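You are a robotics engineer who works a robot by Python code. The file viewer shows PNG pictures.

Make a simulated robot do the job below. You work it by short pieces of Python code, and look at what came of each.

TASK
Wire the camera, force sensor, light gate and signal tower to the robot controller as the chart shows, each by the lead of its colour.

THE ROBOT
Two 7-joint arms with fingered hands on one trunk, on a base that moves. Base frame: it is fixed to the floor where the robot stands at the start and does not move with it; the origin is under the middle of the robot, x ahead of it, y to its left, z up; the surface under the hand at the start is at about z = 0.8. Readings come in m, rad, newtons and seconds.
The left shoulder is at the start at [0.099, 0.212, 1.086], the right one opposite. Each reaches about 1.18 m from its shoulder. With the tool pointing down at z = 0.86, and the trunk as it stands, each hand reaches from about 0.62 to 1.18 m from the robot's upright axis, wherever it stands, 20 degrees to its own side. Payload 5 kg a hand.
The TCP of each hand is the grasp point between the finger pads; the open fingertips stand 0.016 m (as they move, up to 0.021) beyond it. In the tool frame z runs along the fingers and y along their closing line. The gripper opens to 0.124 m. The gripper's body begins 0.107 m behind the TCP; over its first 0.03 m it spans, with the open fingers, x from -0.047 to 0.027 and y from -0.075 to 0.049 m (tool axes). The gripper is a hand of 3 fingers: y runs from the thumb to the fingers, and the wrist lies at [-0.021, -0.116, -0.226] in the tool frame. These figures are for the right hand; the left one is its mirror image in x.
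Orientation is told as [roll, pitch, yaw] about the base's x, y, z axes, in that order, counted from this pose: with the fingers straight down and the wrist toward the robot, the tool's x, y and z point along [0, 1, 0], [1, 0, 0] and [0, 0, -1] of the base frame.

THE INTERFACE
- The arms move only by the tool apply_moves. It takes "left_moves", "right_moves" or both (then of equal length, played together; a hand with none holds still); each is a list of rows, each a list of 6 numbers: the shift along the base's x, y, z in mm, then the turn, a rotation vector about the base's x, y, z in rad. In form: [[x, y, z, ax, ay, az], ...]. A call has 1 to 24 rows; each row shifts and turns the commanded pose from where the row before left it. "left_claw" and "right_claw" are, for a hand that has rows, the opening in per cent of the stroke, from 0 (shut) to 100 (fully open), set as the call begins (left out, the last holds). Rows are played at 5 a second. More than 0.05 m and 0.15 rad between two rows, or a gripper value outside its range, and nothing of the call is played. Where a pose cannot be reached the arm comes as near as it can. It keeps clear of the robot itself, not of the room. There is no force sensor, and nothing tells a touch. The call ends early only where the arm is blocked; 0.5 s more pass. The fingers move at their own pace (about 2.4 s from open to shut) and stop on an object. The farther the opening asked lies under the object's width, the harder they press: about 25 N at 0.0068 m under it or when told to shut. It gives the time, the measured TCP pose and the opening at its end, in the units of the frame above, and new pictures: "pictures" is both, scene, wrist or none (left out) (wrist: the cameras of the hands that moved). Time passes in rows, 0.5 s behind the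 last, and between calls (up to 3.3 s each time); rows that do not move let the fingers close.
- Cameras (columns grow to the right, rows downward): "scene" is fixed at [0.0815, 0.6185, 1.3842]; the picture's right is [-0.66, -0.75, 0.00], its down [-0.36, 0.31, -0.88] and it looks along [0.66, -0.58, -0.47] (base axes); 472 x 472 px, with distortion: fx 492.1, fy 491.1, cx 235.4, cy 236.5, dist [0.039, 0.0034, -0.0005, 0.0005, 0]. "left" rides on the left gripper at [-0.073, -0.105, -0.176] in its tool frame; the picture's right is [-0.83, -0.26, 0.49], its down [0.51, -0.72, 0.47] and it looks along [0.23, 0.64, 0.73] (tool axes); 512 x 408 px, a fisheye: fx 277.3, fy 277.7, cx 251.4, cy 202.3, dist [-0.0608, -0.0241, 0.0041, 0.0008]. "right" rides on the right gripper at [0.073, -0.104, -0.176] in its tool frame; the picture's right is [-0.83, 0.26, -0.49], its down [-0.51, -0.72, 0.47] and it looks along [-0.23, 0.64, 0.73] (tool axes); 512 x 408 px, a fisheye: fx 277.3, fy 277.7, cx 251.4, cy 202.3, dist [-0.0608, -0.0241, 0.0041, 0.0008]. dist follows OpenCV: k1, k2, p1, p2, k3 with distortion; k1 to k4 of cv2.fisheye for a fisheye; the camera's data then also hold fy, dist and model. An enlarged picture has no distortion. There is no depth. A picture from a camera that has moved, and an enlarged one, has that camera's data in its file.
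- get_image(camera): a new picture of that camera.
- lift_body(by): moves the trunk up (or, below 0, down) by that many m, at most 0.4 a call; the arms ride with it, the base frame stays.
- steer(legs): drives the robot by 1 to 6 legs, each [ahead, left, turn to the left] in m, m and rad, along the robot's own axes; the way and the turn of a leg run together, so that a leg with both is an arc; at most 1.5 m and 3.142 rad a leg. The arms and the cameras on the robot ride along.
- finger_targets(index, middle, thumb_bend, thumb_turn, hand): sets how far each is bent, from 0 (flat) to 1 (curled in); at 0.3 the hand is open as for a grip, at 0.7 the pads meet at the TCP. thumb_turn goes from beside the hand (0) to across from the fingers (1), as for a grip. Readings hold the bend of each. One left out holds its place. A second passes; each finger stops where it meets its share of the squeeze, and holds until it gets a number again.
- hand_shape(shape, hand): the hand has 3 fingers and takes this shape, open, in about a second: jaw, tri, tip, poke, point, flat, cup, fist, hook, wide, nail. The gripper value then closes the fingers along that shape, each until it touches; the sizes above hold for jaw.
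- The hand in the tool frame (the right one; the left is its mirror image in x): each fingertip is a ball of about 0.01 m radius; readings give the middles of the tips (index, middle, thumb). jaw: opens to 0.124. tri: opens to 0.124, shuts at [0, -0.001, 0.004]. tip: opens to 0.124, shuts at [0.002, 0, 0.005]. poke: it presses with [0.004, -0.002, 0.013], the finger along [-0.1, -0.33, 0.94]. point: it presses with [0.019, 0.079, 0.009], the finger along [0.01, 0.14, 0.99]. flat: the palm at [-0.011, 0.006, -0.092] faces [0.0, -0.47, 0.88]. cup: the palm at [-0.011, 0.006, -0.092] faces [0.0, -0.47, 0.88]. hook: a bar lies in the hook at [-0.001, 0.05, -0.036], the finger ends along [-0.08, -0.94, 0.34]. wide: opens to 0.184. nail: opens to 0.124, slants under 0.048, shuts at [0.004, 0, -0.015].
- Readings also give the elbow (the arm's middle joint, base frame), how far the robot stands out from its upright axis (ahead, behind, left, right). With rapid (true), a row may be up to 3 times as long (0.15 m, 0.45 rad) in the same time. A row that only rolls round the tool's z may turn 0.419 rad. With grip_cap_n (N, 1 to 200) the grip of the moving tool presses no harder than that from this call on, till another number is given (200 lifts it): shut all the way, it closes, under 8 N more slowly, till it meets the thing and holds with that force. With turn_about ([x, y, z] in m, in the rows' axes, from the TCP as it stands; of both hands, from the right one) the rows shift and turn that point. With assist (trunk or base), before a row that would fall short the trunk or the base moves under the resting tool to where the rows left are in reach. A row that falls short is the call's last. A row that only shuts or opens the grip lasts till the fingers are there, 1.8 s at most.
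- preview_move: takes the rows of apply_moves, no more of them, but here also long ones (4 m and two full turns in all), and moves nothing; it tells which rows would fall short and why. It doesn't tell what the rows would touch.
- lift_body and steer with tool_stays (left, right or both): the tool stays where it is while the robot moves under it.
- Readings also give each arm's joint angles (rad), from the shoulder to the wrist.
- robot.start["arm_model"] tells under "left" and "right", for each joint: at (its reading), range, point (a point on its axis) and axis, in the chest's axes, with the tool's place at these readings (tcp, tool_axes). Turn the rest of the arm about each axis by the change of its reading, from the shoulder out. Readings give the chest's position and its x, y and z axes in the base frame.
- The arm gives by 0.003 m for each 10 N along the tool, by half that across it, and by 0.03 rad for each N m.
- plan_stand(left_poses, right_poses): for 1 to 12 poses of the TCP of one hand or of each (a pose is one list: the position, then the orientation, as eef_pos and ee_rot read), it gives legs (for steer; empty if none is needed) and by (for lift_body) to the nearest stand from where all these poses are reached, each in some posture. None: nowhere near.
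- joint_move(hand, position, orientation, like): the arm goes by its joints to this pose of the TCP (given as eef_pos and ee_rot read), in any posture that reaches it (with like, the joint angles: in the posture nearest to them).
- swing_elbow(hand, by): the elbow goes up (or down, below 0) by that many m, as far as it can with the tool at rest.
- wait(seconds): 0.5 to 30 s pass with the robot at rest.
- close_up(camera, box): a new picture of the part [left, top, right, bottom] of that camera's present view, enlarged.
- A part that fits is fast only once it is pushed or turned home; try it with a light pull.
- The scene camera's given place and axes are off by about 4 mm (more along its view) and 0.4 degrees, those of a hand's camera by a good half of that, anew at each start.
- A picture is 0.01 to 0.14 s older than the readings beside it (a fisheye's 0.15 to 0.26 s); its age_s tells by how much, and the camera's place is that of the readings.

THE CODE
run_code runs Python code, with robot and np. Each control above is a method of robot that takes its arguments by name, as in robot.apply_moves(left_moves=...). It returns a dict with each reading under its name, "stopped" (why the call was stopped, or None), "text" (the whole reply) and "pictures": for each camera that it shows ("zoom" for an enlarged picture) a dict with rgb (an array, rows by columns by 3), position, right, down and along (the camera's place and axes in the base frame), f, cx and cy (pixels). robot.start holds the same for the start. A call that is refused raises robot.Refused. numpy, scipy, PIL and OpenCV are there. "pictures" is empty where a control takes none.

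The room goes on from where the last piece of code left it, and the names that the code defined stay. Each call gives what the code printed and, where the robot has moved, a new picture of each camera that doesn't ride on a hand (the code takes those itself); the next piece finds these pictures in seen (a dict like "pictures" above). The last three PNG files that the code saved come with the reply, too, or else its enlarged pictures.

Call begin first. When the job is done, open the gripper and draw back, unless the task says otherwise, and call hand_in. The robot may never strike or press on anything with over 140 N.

Request:
begin()

```text
The code runs in /workdir/runs/start0.
clock: 0.0
left_eef_pos: [0.6389, 0.4561, 1.1465]
left_ee_rot: [0.001, 0.001, -0.001]
left_gripper_width: 0.1236
left_shape: jaw
left_bend: [0.3, 0.3, 0.3, 0.97]
left_fingertips: [[-0.0091, 0.0713, 0.0041], [0.0162, 0.071, 0.0048], [0.0, -0.0719, 0.002]]
left_joint angles: [1.726, 1.091, -0.209, 1.95, 1.25, -1.976, 0.471]
left_elbow: [0.3191, 0.633, 1.0139]
right_eef_pos: [0.6582, -0.2187, 1.1436]
right_ee_rot: [0.0, -0.002, -0.001]
right_gripper_width: 0.1233
right_shape: jaw
right_bend: [0.3, 0.3, 0.3, 0.97]
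right_fingertips: [[0.0091, 0.0704, 0.0035], [-0.0162, 0.0719, 0.0046], [-0.0003, -0.0726, 0.002]]
right_joint angles: [2.091, 0.85, -0.721, 2.087, -1.897, 1.986, -2.182]
right_elbow: [0.4352, -0.5556, 1.0745]
trunk travel left (down, up): [-0.275, 0.288]
robot x, y, heading: [0.0012, 0.0012, 0.003]
stands out: [0.754, 0.297, 0.726, 0.65]
chest position: [0.0823, -0.0001, 1.0972]
chest axes: [[0.8074, 0.0, -0.59], [0.0, 1.0, 0.0], [0.59, 0.0, 0.8074]]
at 0 s; pictures: scene
```

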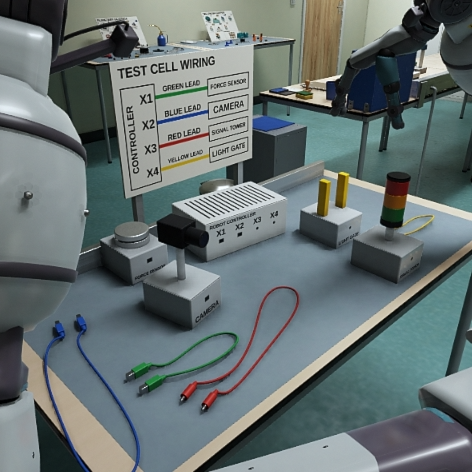

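```python
import numpy as np, cv2
from PIL import Image
print(robot.start.keys())
print(robot.start['arm_model'])
def save(p,name,scale=1):
    im=Image.fromarray(p['rgb'])
    if scale!=1: im=im.resize((int(im.width*scale),int(im.height*scale)),Image.LANCZOS)
    im.save(name)
r=robot.close_up(camera='scene',box=[100,40,270,210]); save(r['pictures']['zoom'],'chart.png')
print({k:(v if k!='rgb' else v.shape) for k,v in r['pictures']['zoom'].items()})
r=robot.get_image(camera='left'); L0=r['pictures']['left']; save(L0,'l.png',2)
print({k:(v if k!='rgb' else v.shape) for k,v in L0.items()})
r=robot.get_image(camera='right'); R0=r['pictures']['right']; save(R0,'r.png',2)
print(r['text'])
```

```text
dict_keys(['stopped', 'text', 'clock', 'left_eef_pos', 'left_ee_rot', 'left_gripper_width', 'left_shape', 'left_bend', 'left_fingertips', 'left_joint angles', 'left_elbow', 'right_eef_pos', 'right_ee_rot', 'right_gripper_width', 'right_shape', 'right_bend', 'right_fingertips', 'right_joint angles', 'right_elbow', 'trunk travel left (down, up)', 'robot x, y, heading', 'stands out', 'chest position', 'chest axes', 'pictures', 'arm_model'])
{'left': {'at': [1.72578, 1.09118, -0.20909, 1.95041, 1.24966, -1.97641, 0.47194], 'range': [[-1.15192, 2.96706], [-0.40143, 2.56563], [-2.56563, 2.56563], [0.03491, 2.51327], [-2.86234, 2.86234], [-2.00713, 2.00713], [-3.00197, 3.00197]], 'point': [[0.02, 0.1279, 0.0], [0.02, 0.2117, 0.0], [0.0854, 0.3391, 0.0102], [0.2392, 0.6327, 0.0698], [0.235, 0.602, 0.2123], [0.1929, 0.4766, 0.4819], [0.2455, 0.4766, 0.4659]], 'axis': [[0.0, -1.0, 0.0], [-0.1544, 0.0, 0.988], [-0.4558, -0.8872, -0.0712], [0.8895, -0.4513, -0.071], [0.1402, 0.4176, -0.8977], [-0.1318, -0.8908, -0.435], [-0.957, 0.0, 0.29]], 'slides': [False, False, False, False, False, False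, False], 'tcp': [0.4194, 0.4553, 0.368], 'tool_axes': [[-0.0001, 1.0, -0.0002], [0.8075, 0.0001, 0.5898], [0.5898, -0.0001, -0.8075]]}, 'right': {'at': [2.0916, 0.84928, -0.72117, 2.08741, -1.89682, 1.98531, -2.18149], 'range': [[-1.15192, 2.96706], [-0.40143, 2.56563], [-2.56563, 2.56563], [0.03491, 2.51327], [-2.86234, 2.86234], [-2.00713, 2.00713], [-3.00197, 3.00197]], 'point': [[0.02, -0.128, 0.0], [0.02, -0.2117, 0.0], [0.1022, -0.3195, 0.0472], [0.2961, -0.5553, 0.1895], [0.2819, -0.465, 0.3031], [0.2117, -0.2397, 0.4888], [0.2643, -0.2398, 0.473]], 'axis': [[0.0, -1.0, 0.0], [0.4976, 0.0, -0.8674], [0.573, -0.7508, 0.3286], [-0.8176, -0.4961, 0.2922], [-0.234, 0.75, 0.6186], [-0.2365, 0.5733, -0.7845], [0.9574, -0.0002, -0.2887]], 'slides': [False, False, False, False, False, False, False], 'tcp': [0.4383, -0.2184, 0.3753], 'tool_axes': [[0.0001, 1.0, -0.0002], [0.8068, 0.0001, 0.5909], [0.5909, -0.0002, -0.8068]]}}
{'position': array([0.0815, 0.6185, 1.3842]), 'right': array([-0.6568, -0.754 ,  0.    ]), 'down': array([-0.3567,  0.3107, -0.881 ]), 'along': array([ 0.6643, -0.5787, -0.4731]), 'f': 1369.5, 'cx': 375.7, 'cy': 544.8, 'age_s': 0.029, 'rgb': (472, 472, 3)}
{'position': array([0.5347, 0.3828, 1.3228]), 'right': array([-0.2612, -0.8303, -0.4923]), 'down': array([-0.7219,  0.5066, -0.4713]), 'along': array([ 0.6408,  0.2324, -0.7317]), 'f': 277.3, 'cx': 251.4, 'cy': 202.3, 'fy': 277.7, 'dist': array([-0.0608, -0.0241,  0.0041,  0.0008]), 'model': 'fisheye', 'age_s': 0.231, 'rgb': (408, 512, 3)}
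taken
at 0 s; pictures: chart.png, l.png, r.png
```

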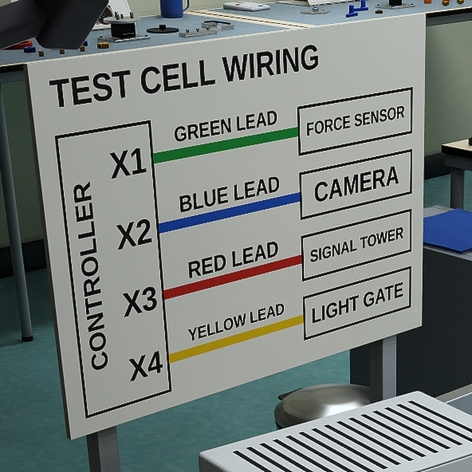

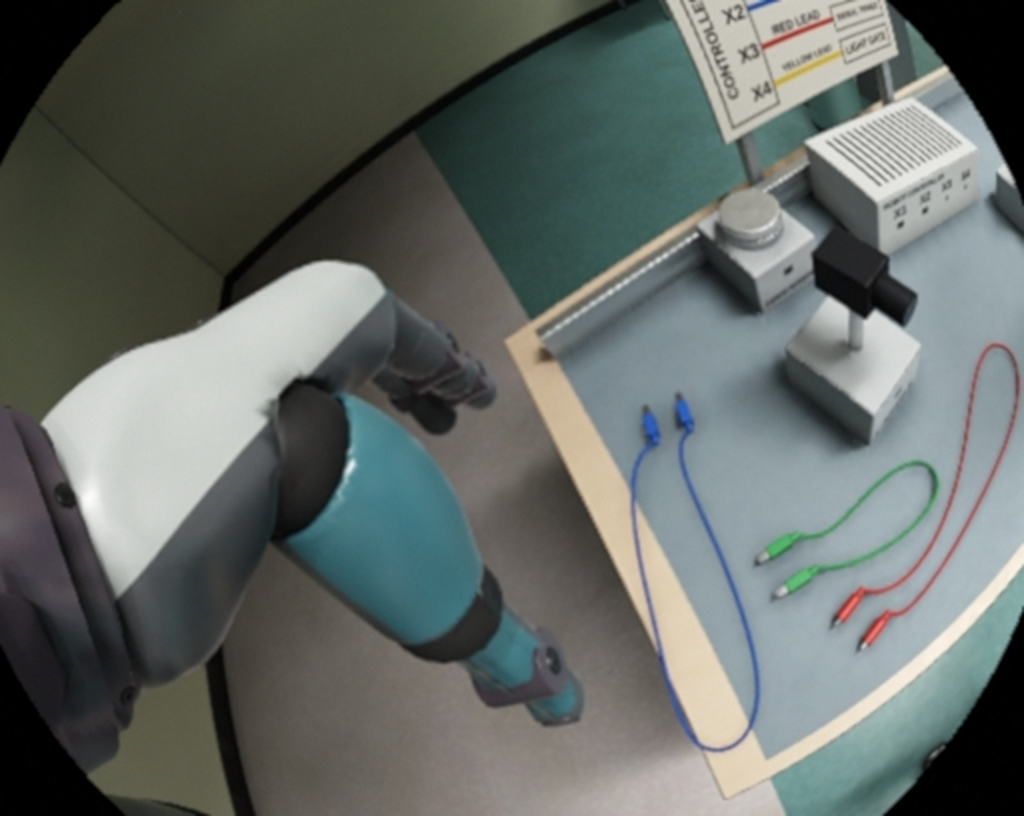

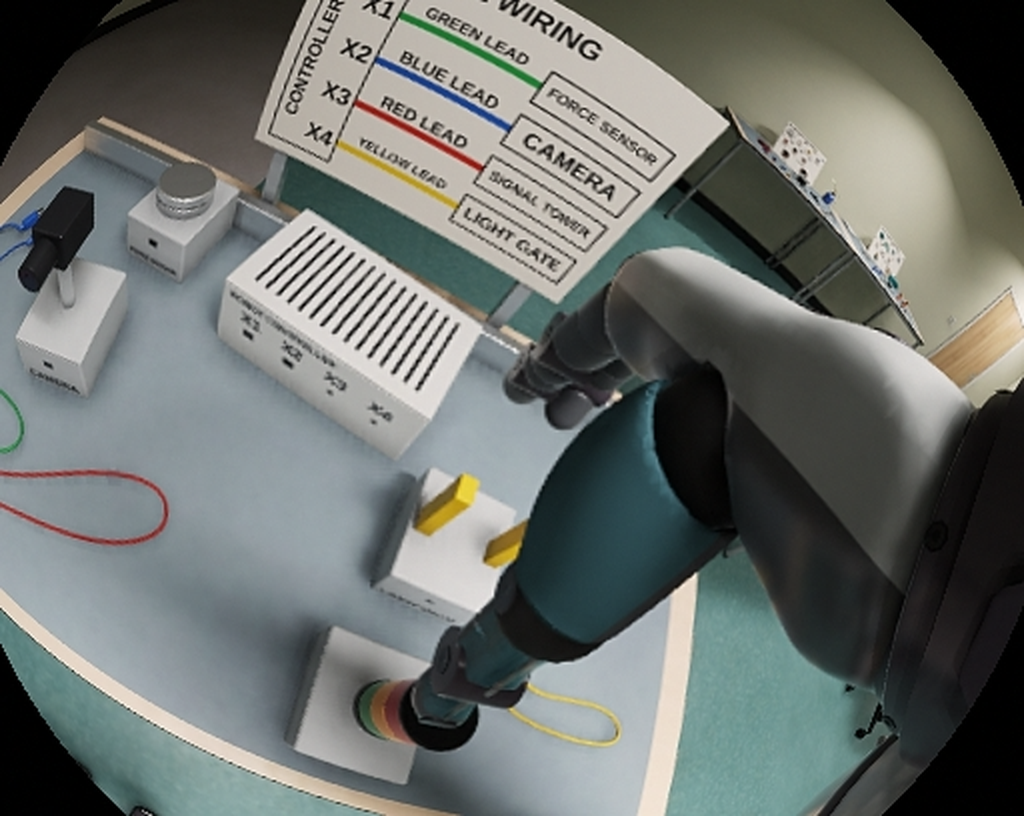

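```python
def zoom(cam,box,name=None,scale=2):
    r=robot.close_up(camera=cam,box=[int(round(b)) for b in box]); p=r['pictures']['zoom']
    if name: save(p,name,scale)
    return p
Z1=zoom('scene',[170,170,300,300],'a.png')
Z2=zoom('scene',[115,335,235,455],'b.png')
Z3=zoom('scene',[290,160,440,310],'c.png')
```

```text
at 0 s; pictures: a.png, b.png, c.png
```

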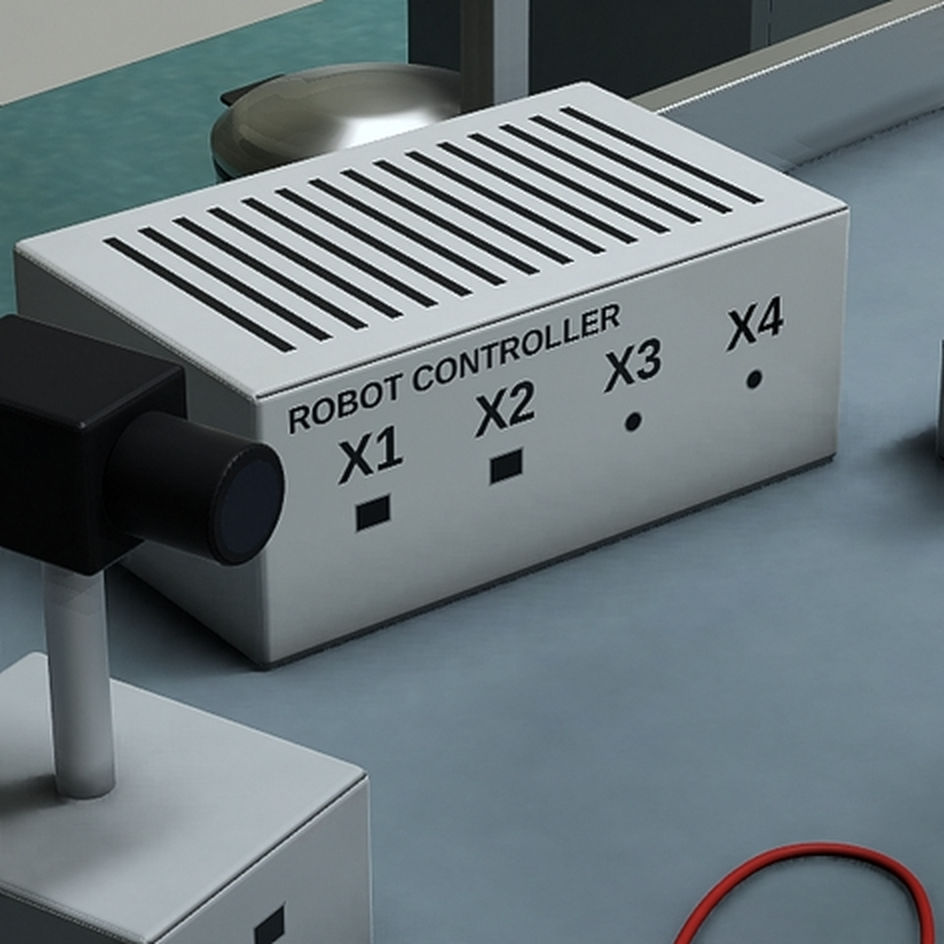

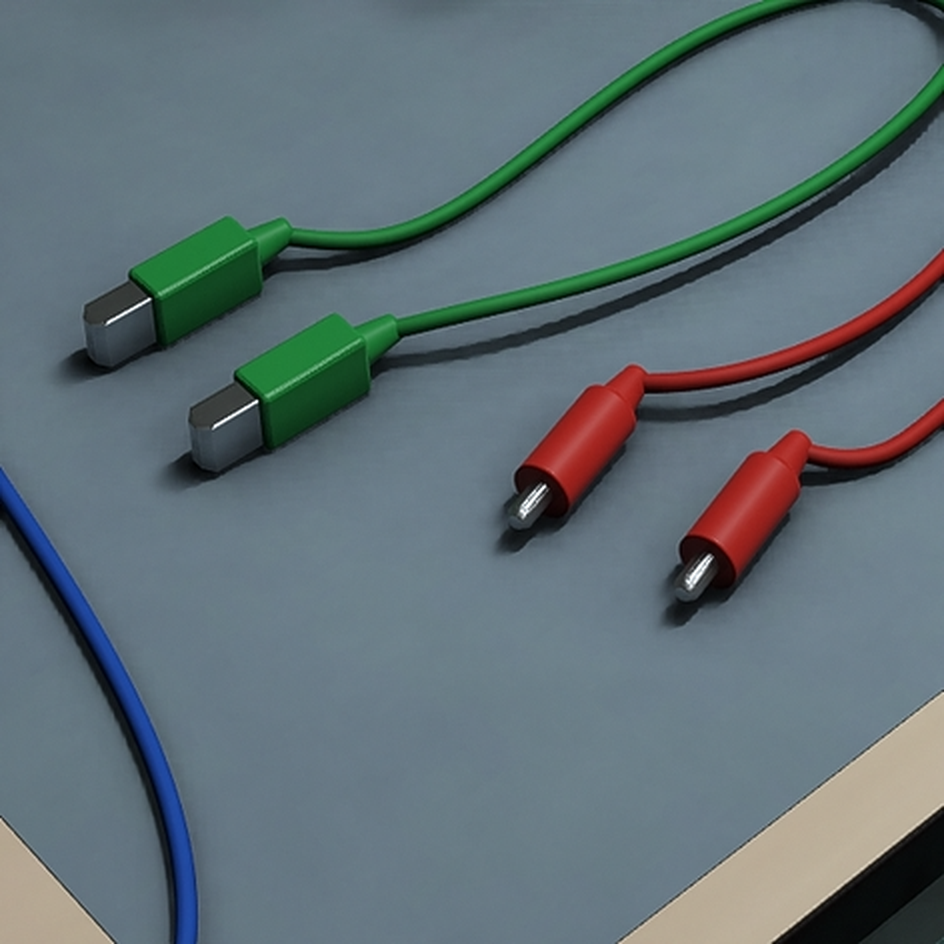

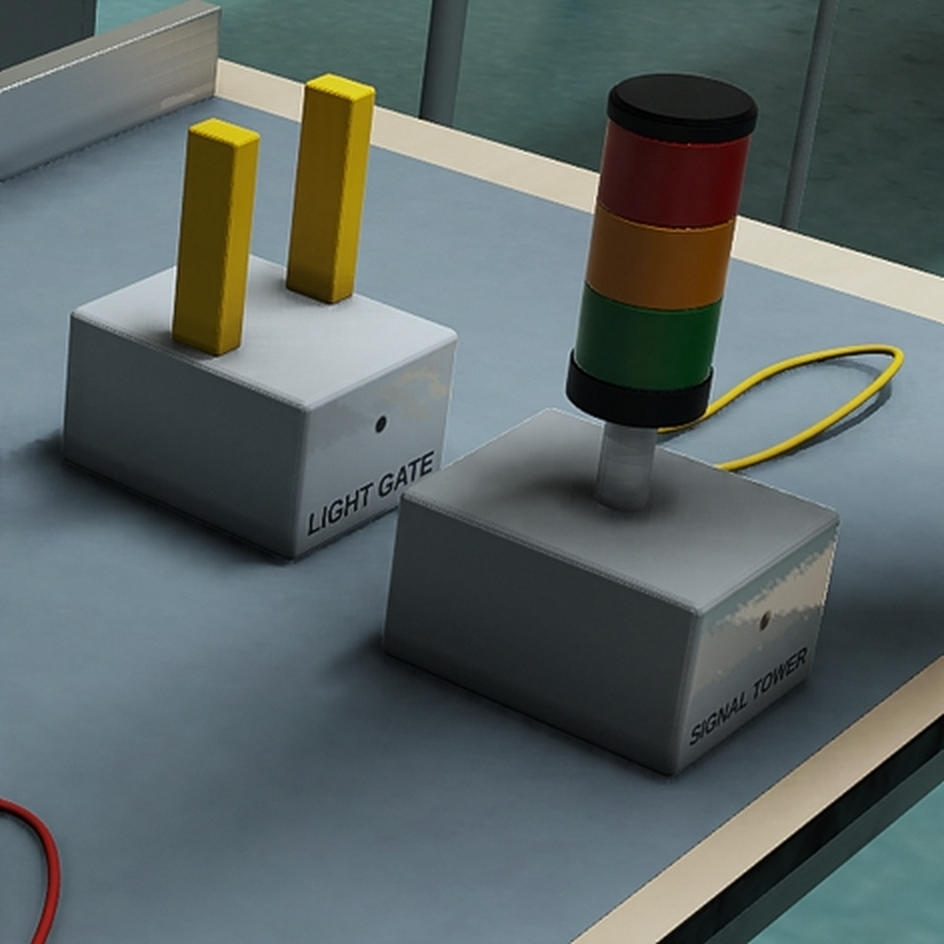

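```python
Z4=zoom('scene',[95,205,230,340],'a.png')
Z5=zoom('scene',[30,290,110,370],'b.png')
Z6=zoom('left',[360,240,460,340],'c.png')
print({k:(v if k!='rgb' else v.shape) for k,v in Z6.items()})
```

```text
{'position': array([0.5347, 0.3828, 1.3228]), 'right': array([-0.2612, -0.8303, -0.4923]), 'down': array([-0.7219,  0.5066, -0.4713]), 'along': array([ 0.6408,  0.2324, -0.7317]), 'f': 633.5, 'cx': -267.0, 'cy': -47.1, 'age_s': 0.231, 'rgb': (512, 512, 3)}
at 0 s; pictures: a.png, b.png, c.png
```

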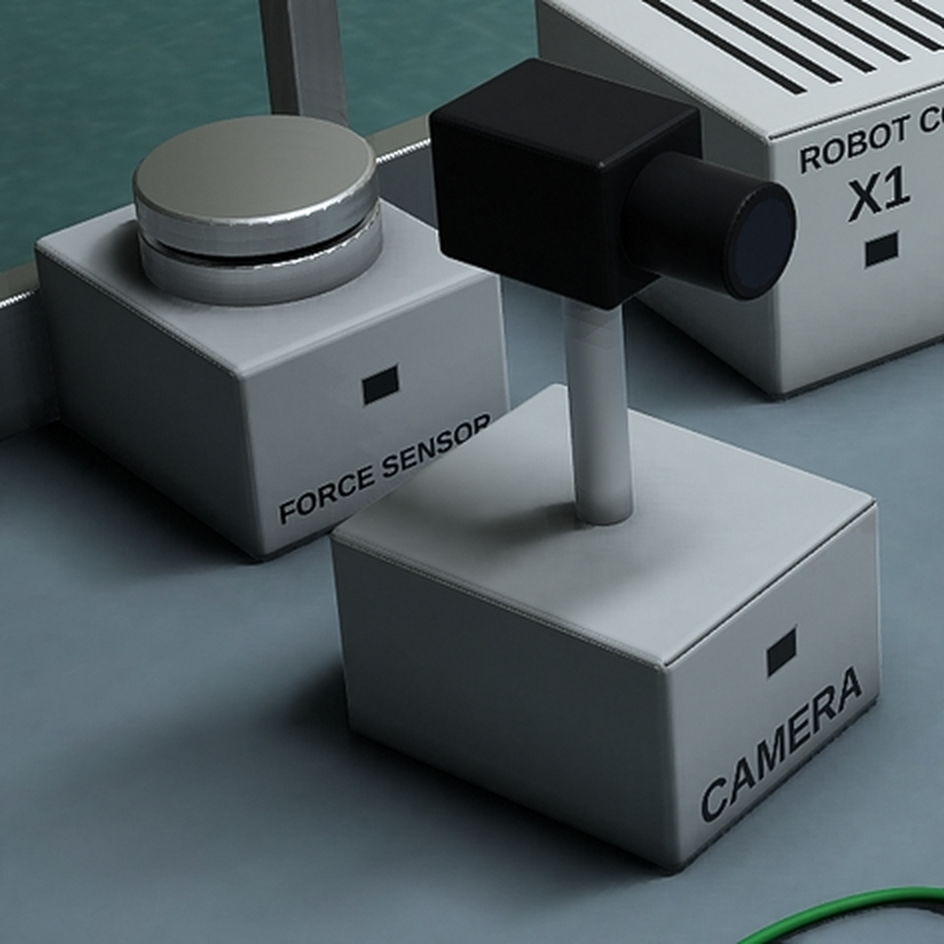

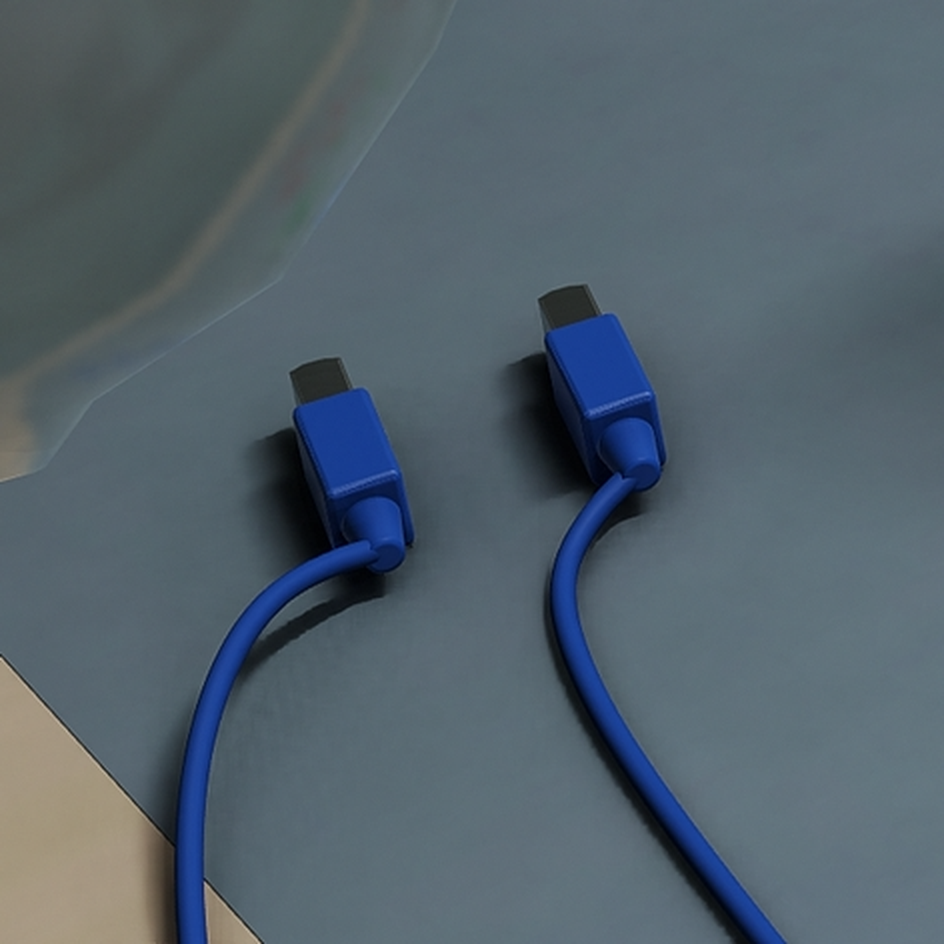

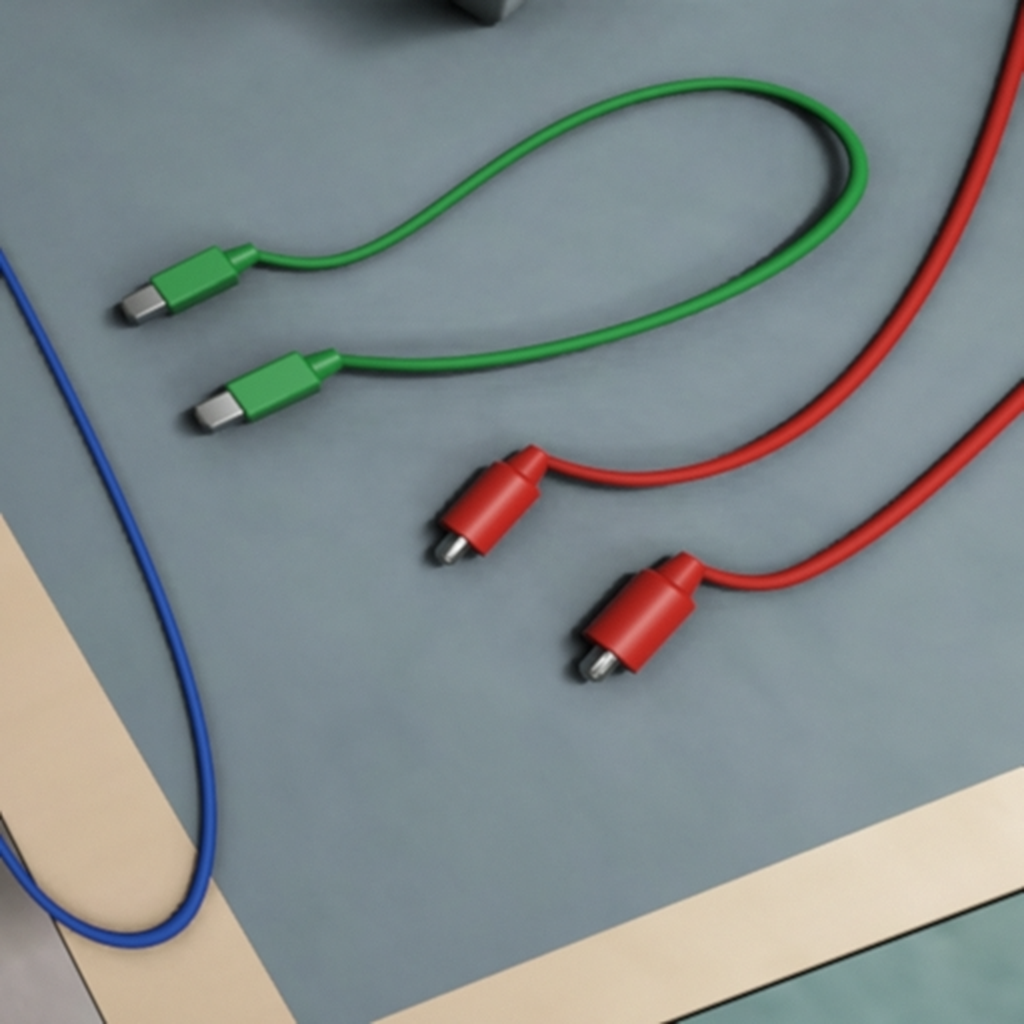

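```python
from scipy.spatial.transform import Rotation as Rot
from scipy.optimize import least_squares
np.set_printoptions(precision=4,suppress=True,linewidth=150)
def camR(p):
    M=np.array([p['right'],p['down'],p['along']],float).T
    u,s,vt=np.linalg.svd(M); return u@vt
def ray(p,u,v,scale=1):
    if scale!=1: u=(u+0.5)/scale-0.5; v=(v+0.5)/scale-0.5
    fx=p['f']; fy=p.get('fy',fx)
    if 'dist' in p and p['dist'] is not None:
        K=np.array([[fx,0,p['cx']],[0,fy,p['cy']],[0,0,1.]])
        pt=np.array([[[u,v]]],float)
        if p.get('model')=='fisheye':
            xd=np.array([(u-p['cx'])/fx,(v-p['cy'])/fy]); rd=np.linalg.norm(xd); k=p['dist']; th=rd
            for _ in range(30): th=rd/(1+k[0]*th**2+k[1]*th**4+k[2]*th**6+k[3]*th**8)
            d=np.r_[np.sin(th)*xd/max(rd,1e-9),np.cos(th)]
        else:
            x=cv2.undistortPoints(pt,K,np.array(p['dist'],float))[0,0]; d=np.r_[x,1]
    else: d=np.array([(u-p['cx'])/fx,(v-p['cy'])/fy,1])
    d=camR(p)@d
    return np.array(p['position'],float),d/np.linalg.norm(d)
def proj(p,X,scale=1):
    X=np.atleast_2d(X); c=(X-p['position'])@camR(p)
    fx=p['f']; fy=p.get('fy',fx)
    if 'dist' in p and p['dist'] is not None:
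        k=p['dist']
        if p.get('model')=='fisheye':
            r=np.hypot(c[:,0],c[:,1]); th=np.arctan2(r,c[:,2]); rd=th*(1+k[0]*th**2+k[1]*th**4+k[2]*th**6+k[3]*th**8)
            x=c[:,0]/r*rd; y=c[:,1]/r*rd
        else:
            x=c[:,0]/c[:,2]; y=c[:,1]/c[:,2]; r2=x*x+y*y; g=1+k[0]*r2+k[1]*r2**2+k[4]*r2**3
            x,y=x*g+2*k[2]*x*y+k[3]*(r2+2*x*x), y*g+k[2]*(r2+2*y*y)+2*k[3]*x*y
    else: x=c[:,0]/c[:,2]; y=c[:,1]/c[:,2]
    uv=np.c_[fx*x+p['cx'],fy*y+p['cy']]
    uv=(uv+0.5)*scale-0.5
    return uv if len(uv)>1 else uv[0]
def onz(p,u,v,z,scale=2):
    o,d=ray(p,u,v,scale); return o+d*(z-o[2])/d[2]
def tri(*rays):
    A=np.zeros((3,3)); b=np.zeros(3)
    for o,d in rays:
        M=np.eye(3)-np.outer(d,d); A+=M; b+=M@o
    X=np.linalg.solve(A,b)
    return X,[round(1000*np.linalg.norm(np.cross(X-o,d)),1) for o,d in rays]
S0=robot.start['pictures']['scene']
print({k:(v if k!='rgb' else v.shape) for k,v in S0.items()})
print('ctrl top FL',tri(ray(Z1,260,397,2),ray(L0,878,205,2),ray(R0,222,283,2)))
print('ctrl top FR',tri(ray(Z1,849,208,2),ray(L0,979,152,2),ray(R0,428,420,2)))
print('ctrl bot FL',tri(ray(Z1,266,667,2),ray(L0,885,256,2),ray(R0,218,333,2)))
print('X1',tri(ray(Z1,373,513,2),ray(L0,900,224,2),ray(R0,248,335,2)))
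print('X2',tri(ray(Z1,506,466,2),ray(L0,925,210,2),ray(R0,287,363,2)))
print('X3',tri(ray(Z1,633,421,2),ray(L0,946,198,2),ray(R0,330,392,2)))
print('X4',tri(ray(Z1,754,379,2),ray(L0,966,187,2),ray(R0,373,422,2)))
print('FS',tri(ray(Z4,381,385,2),ray(L0,789,269,2),ray(R0,153,242,2)))
print('CAM',tri(ray(Z4,781,652,2),ray(R0,48,365,2)))
print('LG',tri(ray(Z3,381,423,2),ray(R0,429,600,2)))
print('green tip1',tri(ray(Z2,100,335,2),ray(Z6,128,308,2)))
print('green tip2',tri(ray(Z2,205,440,2),ray(Z6,203,415,2)))
print('red tip1',tri(ray(Z2,518,520,2),ray(Z6,443,555,2)))
print('red tip2',tri(ray(Z2,685,592,2),ray(Z6,592,672,2)))
print('blue',tri(ray(Z5,385,553,2),ray(L0,655,442,2)),tri(ray(Z5,643,472,2),ray(L0,690,429,2)))
```

```text
{'position': array([0.0815, 0.6185, 1.3842]), 'right': array([-0.6568, -0.754 ,  0.    ]), 'down': array([-0.3567,  0.3107, -0.881 ]), 'along': array([ 0.6643, -0.5787, -0.4731]), 'f': 492.1, 'cx': 235.4, 'cy': 236.5, 'fy': 491.1, 'dist': array([ 0.039 ,  0.0034, -0.0005,  0.0005,  0.    ]), 'model': 'radial', 'age_s': 0.029, 'rgb': (472, 472, 3)}
ctrl top FL (array([0.8695, 0.0303, 0.8919]), [np.float64(8.7), np.float64(5.9), np.float64(3.1)])
ctrl top FR (array([ 0.858 , -0.2192,  0.8867]), [np.float64(8.6), np.float64(2.3), np.float64(6.4)])
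ctrl bot FL (array([0.8712, 0.0264, 0.7995]), [np.float64(10.8), np.float64(5.6), np.float64(7.9)])
X1 (array([ 0.8698, -0.0133,  0.8369]), [np.float64(9.8), np.float64(5.7), np.float64(4.6)])
X2 (array([ 0.8656, -0.067 ,  0.8371]), [np.float64(9.7), np.float64(5.2), np.float64(5.0)])
X3 (array([ 0.8636, -0.1221,  0.8352]), [np.float64(9.7), np.float64(4.7), np.float64(5.3)])
X4 (array([ 0.8589, -0.1765,  0.8352]), [np.float64(9.0), np.float64(3.9), np.float64(5.5)])
FS (array([0.9014, 0.1617, 0.8403]), [np.float64(10.3), np.float64(5.6), np.float64(5.0)])
CAM (array([0.7016, 0.1561, 0.8402]), [np.float64(5.3), np.float64(5.3)])
LG (array([ 0.7147, -0.299 ,  0.832 ]), [np.float64(5.9), np.float64(5.9)])
green tip1 (array([0.6595, 0.3587, 0.7944]), [np.float64(6.1), np.float64(6.1)])
green tip2 (array([0.6191, 0.3574, 0.7944]), [np.float64(5.6), np.float64(5.6)])
red tip1 (array([0.5599, 0.3207, 0.7932]), [np.float64(4.6), np.float64(4.6)])
red tip2 (array([0.5228, 0.3068, 0.7937]), [np.float64(4.0), np.float64(4.0)])
blue (array([0.8328, 0.3954, 0.7931]), [np.float64(8.0), np.float64(8.0)]) (array([0.8261, 0.355 , 0.7911]), [np.float64(7.4), np.float64(7.4)])
at 0 s; pictures: none, as the robot has not moved
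```

```python
RT0=np.array([[0,1,0],[1,0,0],[0,0,-1.]]).T
ST=dict(robot.start)
def upd(r):
    for k,v in r.items():
        if k not in('pictures','text','stopped'): ST[k]=v
    if r.get('stopped'): print('STOPPED:',r['stopped'])
    return r
def Rrpy(rpy): return Rot.from_euler('xyz',rpy).as_matrix()@RT0
def rpyR(R): return Rot.from_matrix(R@RT0.T).as_euler('xyz')
def pose(h): return np.array(ST[h+'_eef_pos'],float),Rrpy(ST[h+'_ee_rot'])
def show(h):
    print(h,np.array(ST[h+'_eef_pos']),np.degrees(ST[h+'_ee_rot']).round(1),'w',ST[h+'_gripper_width'],'q',ST[h+'_joint angles'],'elb',ST[h+'_elbow'],'t',ST['clock'])
def rows_between(p0,R0_,p1,R1,step=0.03,astep=0.1,n=None):
    dp=np.array(p1)-p0; rv=Rot.from_matrix(R1@R0_.T).as_rotvec()
    if n is None: n=max(1,int(np.ceil(max(np.linalg.norm(dp)/step,np.linalg.norm(rv)/astep))))
    return [list(map(float,np.r_[dp/n*1000,rv/n]))]*n
def play(h,rows,**kw):
    r=None
    for i in range(0,len(rows),24):
        r=upd(robot.apply_moves(**{h+'_moves':rows[i:i+24]},**kw))
        if r.get('stopped'): break
    return r
def goto(h,p=None,R=None,step=0.03,astep=0.1,check=True,**kw):
    p0,R0_=pose(h)
    if p is None: p=p0
    if R is None: R=R0_
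    rows=rows_between(p0,R0_,p,R,step,astep)
    r=play(h,rows,**kw)
    p1,R1=pose(h)
    e=np.linalg.norm(p1-p); a=np.linalg.norm(Rot.from_matrix(R1@R.T).as_rotvec())
    if e>0.004 or a>0.03: print('OFF by',(p1-p)*1000,np.degrees(a)); print(r['text'][:400])
    return r
def prev(h,*poses):
    p0,R0_=pose(h); rows=[]
    for p,R in poses:
        rows+=rows_between(p0,R0_,p,R,n=1); p0,R0_=np.array(p),R
    r=robot.preview_move(**{h+'_moves':rows}); print(r['text']); return r
def Ry(yaw,pitch=0,roll=0): return Rrpy(np.radians([roll,pitch,yaw]))
def snap(cam,name=None,scale=2):
    p=robot.get_image(camera=cam)['pictures'][cam]
    if cam!='scene': p['tcp']=pose(cam)
    p['cam']=cam
    if name: save(p,name,scale)
    return p
def zoom(cam,box,name=None,scale=2):
    r=robot.close_up(camera=cam,box=[int(round(b)) for b in box]); p=r['pictures']['zoom']
    p['cam']=cam
    if cam!='scene': p['tcp']=pose(cam)
    if name: save(p,name,scale)
    return p
prev('left',([0.62,0.36,0.98],Ry(0)))
prev('left',([0.62,0.36,0.98],Ry(0)),([0.55,0.30,0.81],Ry(30)))
prev('left',([0.62,0.36,0.98],Ry(0)),([0.85,0.16,1.0],Ry(-90)),([0.85,0.16,0.84],Ry(-90)))
prev('left',([0.62,0.36,0.98],Ry(0)),([0.82,-0.12,1.0],Ry(-90)),([0.82,-0.12,0.84],Ry(-90)))
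prev('right',([0.66,-0.3,1.14],Ry(90)),([0.67,-0.3,0.84],Ry(90)))
```

```text
every row is in reach
left fingertips at the last pose, as now bent (base frame): [[0.691, 0.35, 0.977], [0.691, 0.375, 0.976], [0.548, 0.359, 0.979]]
left hand would fall short: row 2 (row 2: joint 4 at its end (1 is at the shoulder); short by 0.025 m and 0.07 rad; the last pose is in reach with the trunk moved by 0.05 m; with assist the robot looks for a place from which the rows are in reach)
left fingertips at the last pose, as now bent (base frame): [[0.616, 0.327, 0.807], [0.603, 0.349, 0.806], [0.487, 0.263, 0.809]]
every row is in reach
left fingertips at the last pose, as now bent (base frame): [[0.841, 0.088, 0.837], [0.866, 0.088, 0.836], [0.85, 0.231, 0.839]]
every row is in reach
left fingertips at the last pose, as now bent (base frame): [[0.811, -0.192, 0.837], [0.836, -0.192, 0.836], [0.82, -0.049, 0.839]]
right hand would fall short: row 1, 2 (row 1: joint 7 at its end (1 is at the shoulder); short by 0.04 m and 0.785 rad; another posture of the arm reaches the last pose; with assist the robot looks for a place from which the rows are in reach)
right fingertips at the last pose, as now bent (base frame): [[0.661, -0.229, 0.835], [0.686, -0.228, 0.834], [0.67, -0.372, 0.837]]
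at 0 s; pictures: scene
```

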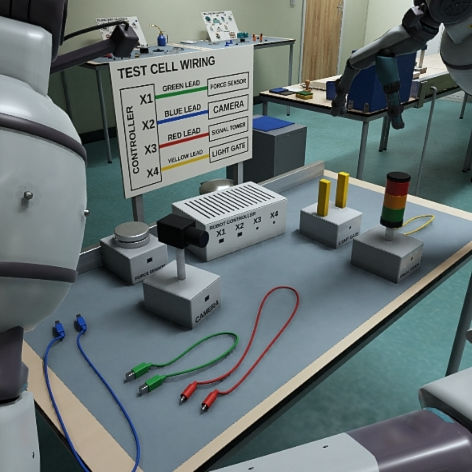

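```python
goto('left',[0.62,0.38,0.98],Ry(0)); show('left')
L1=snap('left','a.png')
def zoomat(cam,X,half,name=None,scale=2,base=None):
    b=base if base is not None else snap(cam)
    u,v=proj(b,np.array(X,float)); H,W=b['rgb'].shape[:2]
    u=np.clip(u,half,W-half); v=np.clip(v,half,H-half)
    return zoom(cam,[u-half,v-half,u+half,v+half],name,scale)
G1=zoomat('left',[0.64,0.34,0.8],43,'b.png',base=L1)
G2=zoomat('left',[0.55,0.30,0.8],43,'c.png',base=L1)
```

```text
left [0.6196 0.3789 0.9805] [ 0.2  0.1 -0.1] w 0.1237 q [1.403, 1.333, -0.365, 2.253, 1.239, -1.541, 0.744] elb [0.2081, 0.6716, 1.0167] t 1.9
at 2 s; pictures: scene, a.png, b.png, c.png
```

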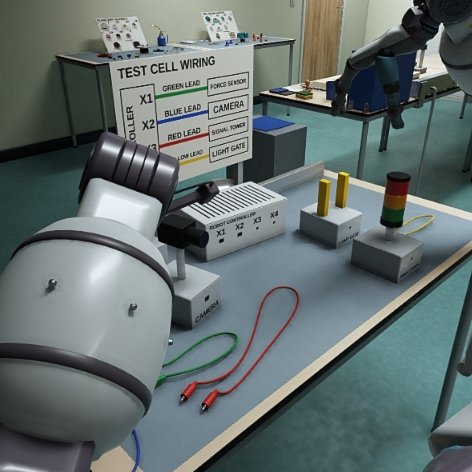

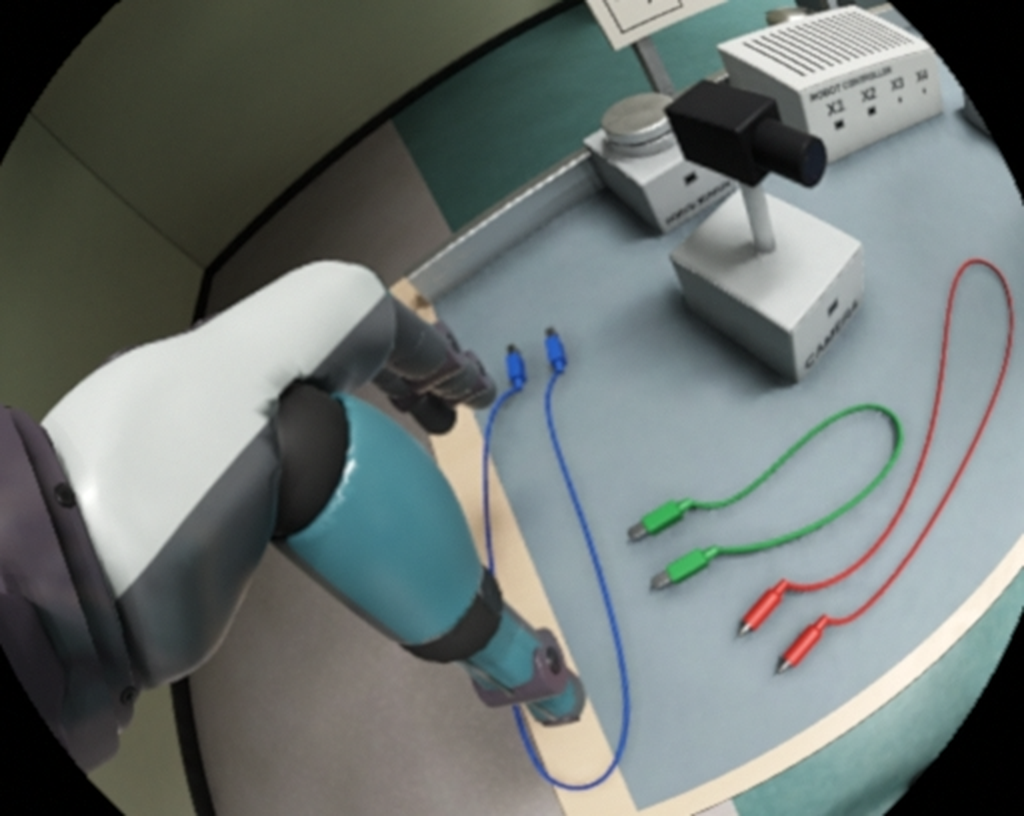

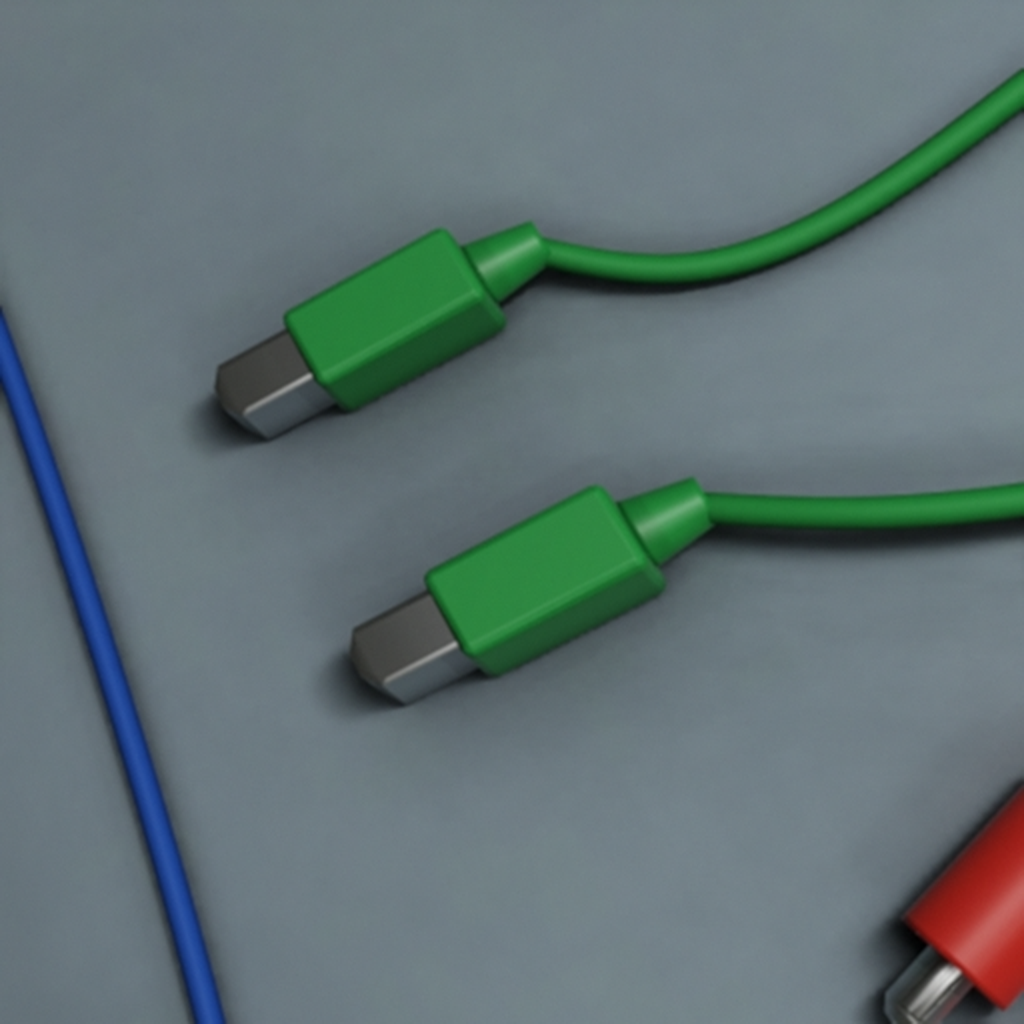

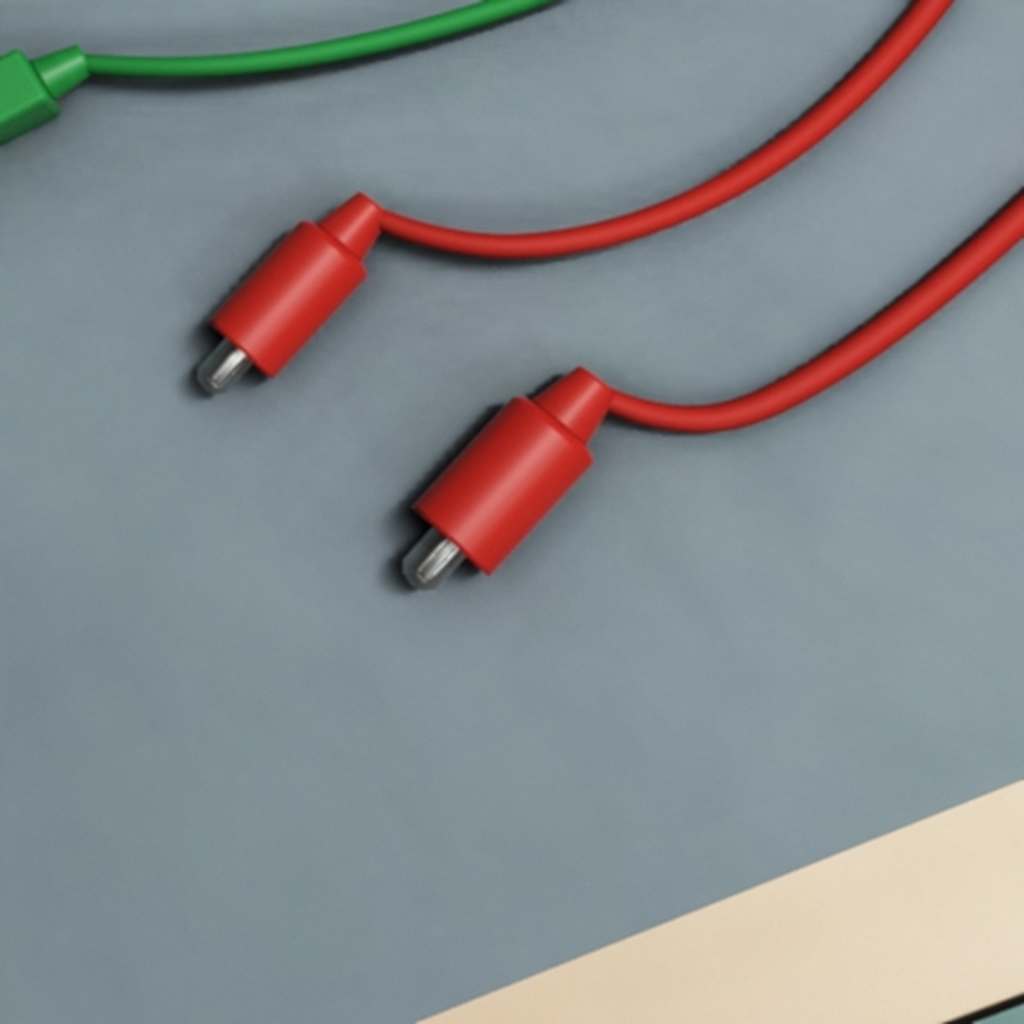

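```python
for nm,a,b in [('topFR',(424,578),(235,375)),('topBR',(598,484),(340,313)),('topBL',(645,562),(366,343)),('topFL',(468,657),(266,405)),('botFL',(495,675),(272,450)),('botBL',(666,585),(371,388))]:
    print(nm,tri(ray(G1,*a,2),ray(Z2,*b,2)),onz(G1,*a,0.815 if nm[0]=='t' else 0.80))
SOCK={'X1':[0.8698,-0.0133,0.8369],'X2':[0.8656,-0.067,0.8371],'X3':[0.8636,-0.1221,0.8352],'X4':[0.8589,-0.1765,0.8352],
'FS':[0.9014,0.1617,0.8403],'CAM':[0.7016,0.1561,0.8402],'LG':[0.7147,-0.299,0.832]}
print(onz(Z3,765,621,0.838))
def darkblob(p,uv,rad=60,frac=0.5):
    g=cv2.cvtColor(p['rgb'],cv2.COLOR_RGB2GRAY).astype(float)
    H,W=g.shape
    u,v=int(round(uv[0])),int(round(uv[1]))
    x0,x1,y0,y1=max(0,u-rad),min(W,u+rad),max(0,v-rad),min(H,v+rad)
    sub=g[y0:y1,x0:x1]
    if sub.size<100: return None
    bg=np.median(sub); lo=np.percentile(sub,0.3)
    m=(sub<lo+frac*(bg-lo)).astype(np.uint8)
    n,lab,st,ce=cv2.connectedComponentsWithStats(m)
    best=None
    for i in range(1,n):
        if st[i,4]<20: continue
        if st[i,0]==0 or st[i,1]==0 or st[i,0]+st[i,2]>=sub.shape[1] or st[i,1]+st[i,3]>=sub.shape[0]: continue
        pts=np.argwhere(lab==i)[:,::-1].astype(np.int32); hull=cv2.convexHull(pts)
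        hm=np.zeros_like(m); cv2.fillConvexPoly(hm,hull,1)
        if st[i,4]/hm.sum()<0.8: continue
        c=np.argwhere(hm>0)[:,::-1].mean(0)+[x0,y0]
        d=np.hypot(*(c-uv))
        if best is None or d<best[0]: best=(d,c,hull[:,0,:]+[x0,y0])
    return best
def montage(ims,name,cols=4,size=256):
    rows=(len(ims)+cols-1)//cols
    M=np.zeros((rows*size,cols*size,3),np.uint8)
    for i,im in enumerate(ims):
        M[i//cols*size:(i//cols+1)*size,i%cols*size:(i%cols+1)*size]=cv2.resize(im,(size,size),interpolation=cv2.INTER_AREA if im.shape[0]>size else cv2.INTER_CUBIC)
    Image.fromarray(M).save(name)
OBS=[]
def observe(cam,names,tag,rad=70):
    b=snap(cam); ims=[]
    for n in names:
        X=np.array(SOCK[n]); u,v=proj(b,X); H,W=b['rgb'].shape[:2]
        c=(X-b['position'])@camR(b)
        if not(8<u<W-8 and 8<v<H-8) or c[2]/np.linalg.norm(c)<0.5: continue
        try: z=zoomat(cam,X,40 if cam=='scene' else 43,base=b)
        except robot.Refused as e: print(e); continue
        uv=proj(z,X); bl=darkblob(z,uv,rad)
        im=z['rgb'].copy()
        if bl is not None:
            cv2.circle(im,tuple(int(round(t)) for t in bl[1]),2,(255,0,0),-1)
            OBS.append(dict(tag=tag,cam=cam,name=n,p=z,uv=bl[1],hull=bl[2]))
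        cv2.circle(im,tuple(int(t) for t in uv),2,(0,255,0),-1)
        u,v=[int(np.clip(t,100,im.shape[0]-100)) for t in uv]
        im=im[v-100:v+100,u-100:u+100].copy(); cv2.putText(im,tag+n,(2,14),0,0.5,(255,255,0),1); ims.append(im)
    return ims
SOCK['ST']=list(onz(Z3,765,621,0.838))
ims=observe('left',SOCK,'l1')+observe('right',SOCK,'r0')+observe('scene',SOCK,'s')
montage(ims,'a.png',6,200)
```

```text
topFR (array([0.6217, 0.3466, 0.806 ]), [np.float64(5.1), np.float64(5.1)]) [0.6227 0.3491 0.815 ]
topBR (array([0.6228, 0.3211, 0.8056]), [np.float64(5.4), np.float64(5.4)]) [0.6238 0.3244 0.815 ]
topBL (array([0.6125, 0.3211, 0.8045]), [np.float64(4.9), np.float64(4.9)]) [0.6131 0.3241 0.815 ]
topFL (array([0.6108, 0.3462, 0.8055]), [np.float64(5.0), np.float64(5.0)]) [0.6118 0.3486 0.815 ]
botFL (array([0.6111, 0.3457, 0.7924]), [np.float64(5.0), np.float64(5.0)]) [0.6127 0.3485 0.8   ]
botBL (array([0.6126, 0.3209, 0.7918]), [np.float64(4.9), np.float64(4.9)]) [0.6138 0.324  0.8   ]
[ 0.5227 -0.2692  0.838 ]
at 2 s; pictures: a.png
```

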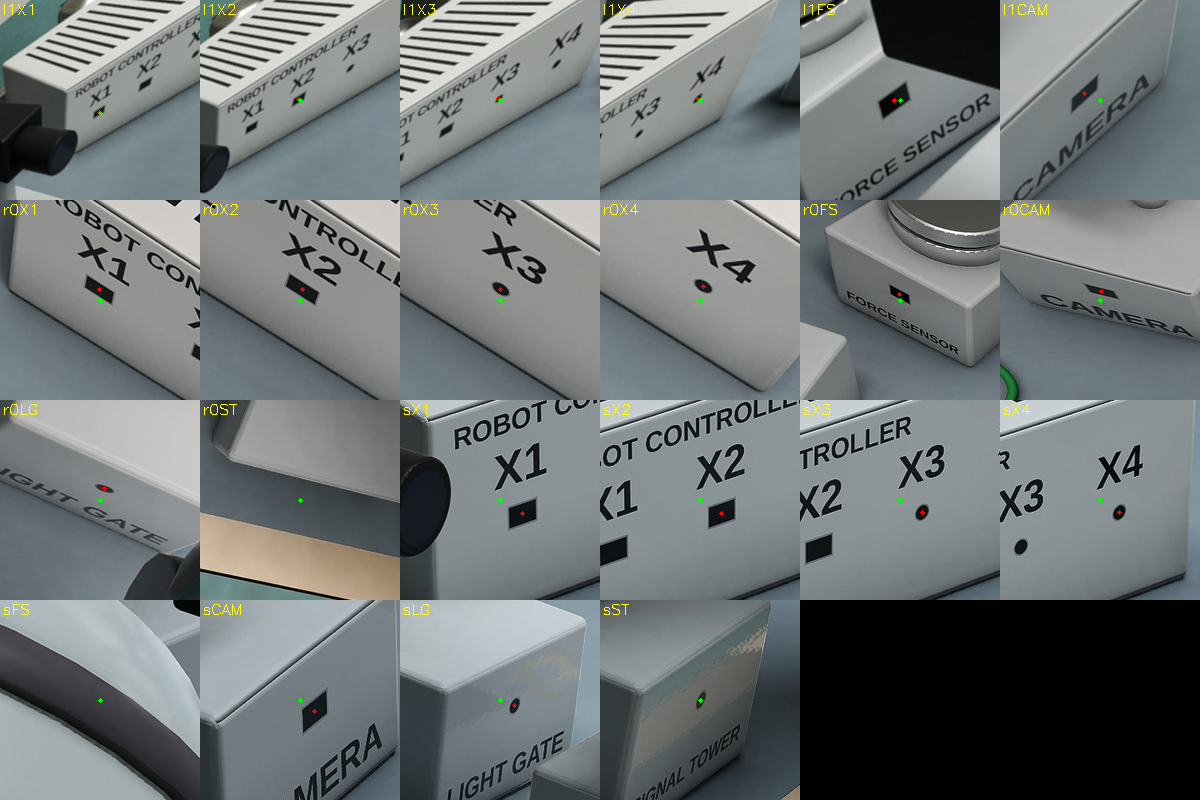

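```python
goto('left',[0.62,0.30,1.07],Ry(-20)); ims=observe('left',SOCK,'l2')
goto('right',[0.62,-0.45,1.13],Ry(0)); show('right'); R1=snap('right','b.png'); ims+=observe('right',SOCK,'r1')
montage(ims,'a.png',6,200)
```

```text
right [ 0.6208 -0.4498  1.129 ] [ 0.1 -0.1 -0.1] w 0.1237 q [2.107, 1.398, -0.812, 2.016, -1.665, 1.639, -2.573] elb [0.2081, -0.6796, 1.0984] t 5.4
at 5 s; pictures: scene, b.png, a.png
```

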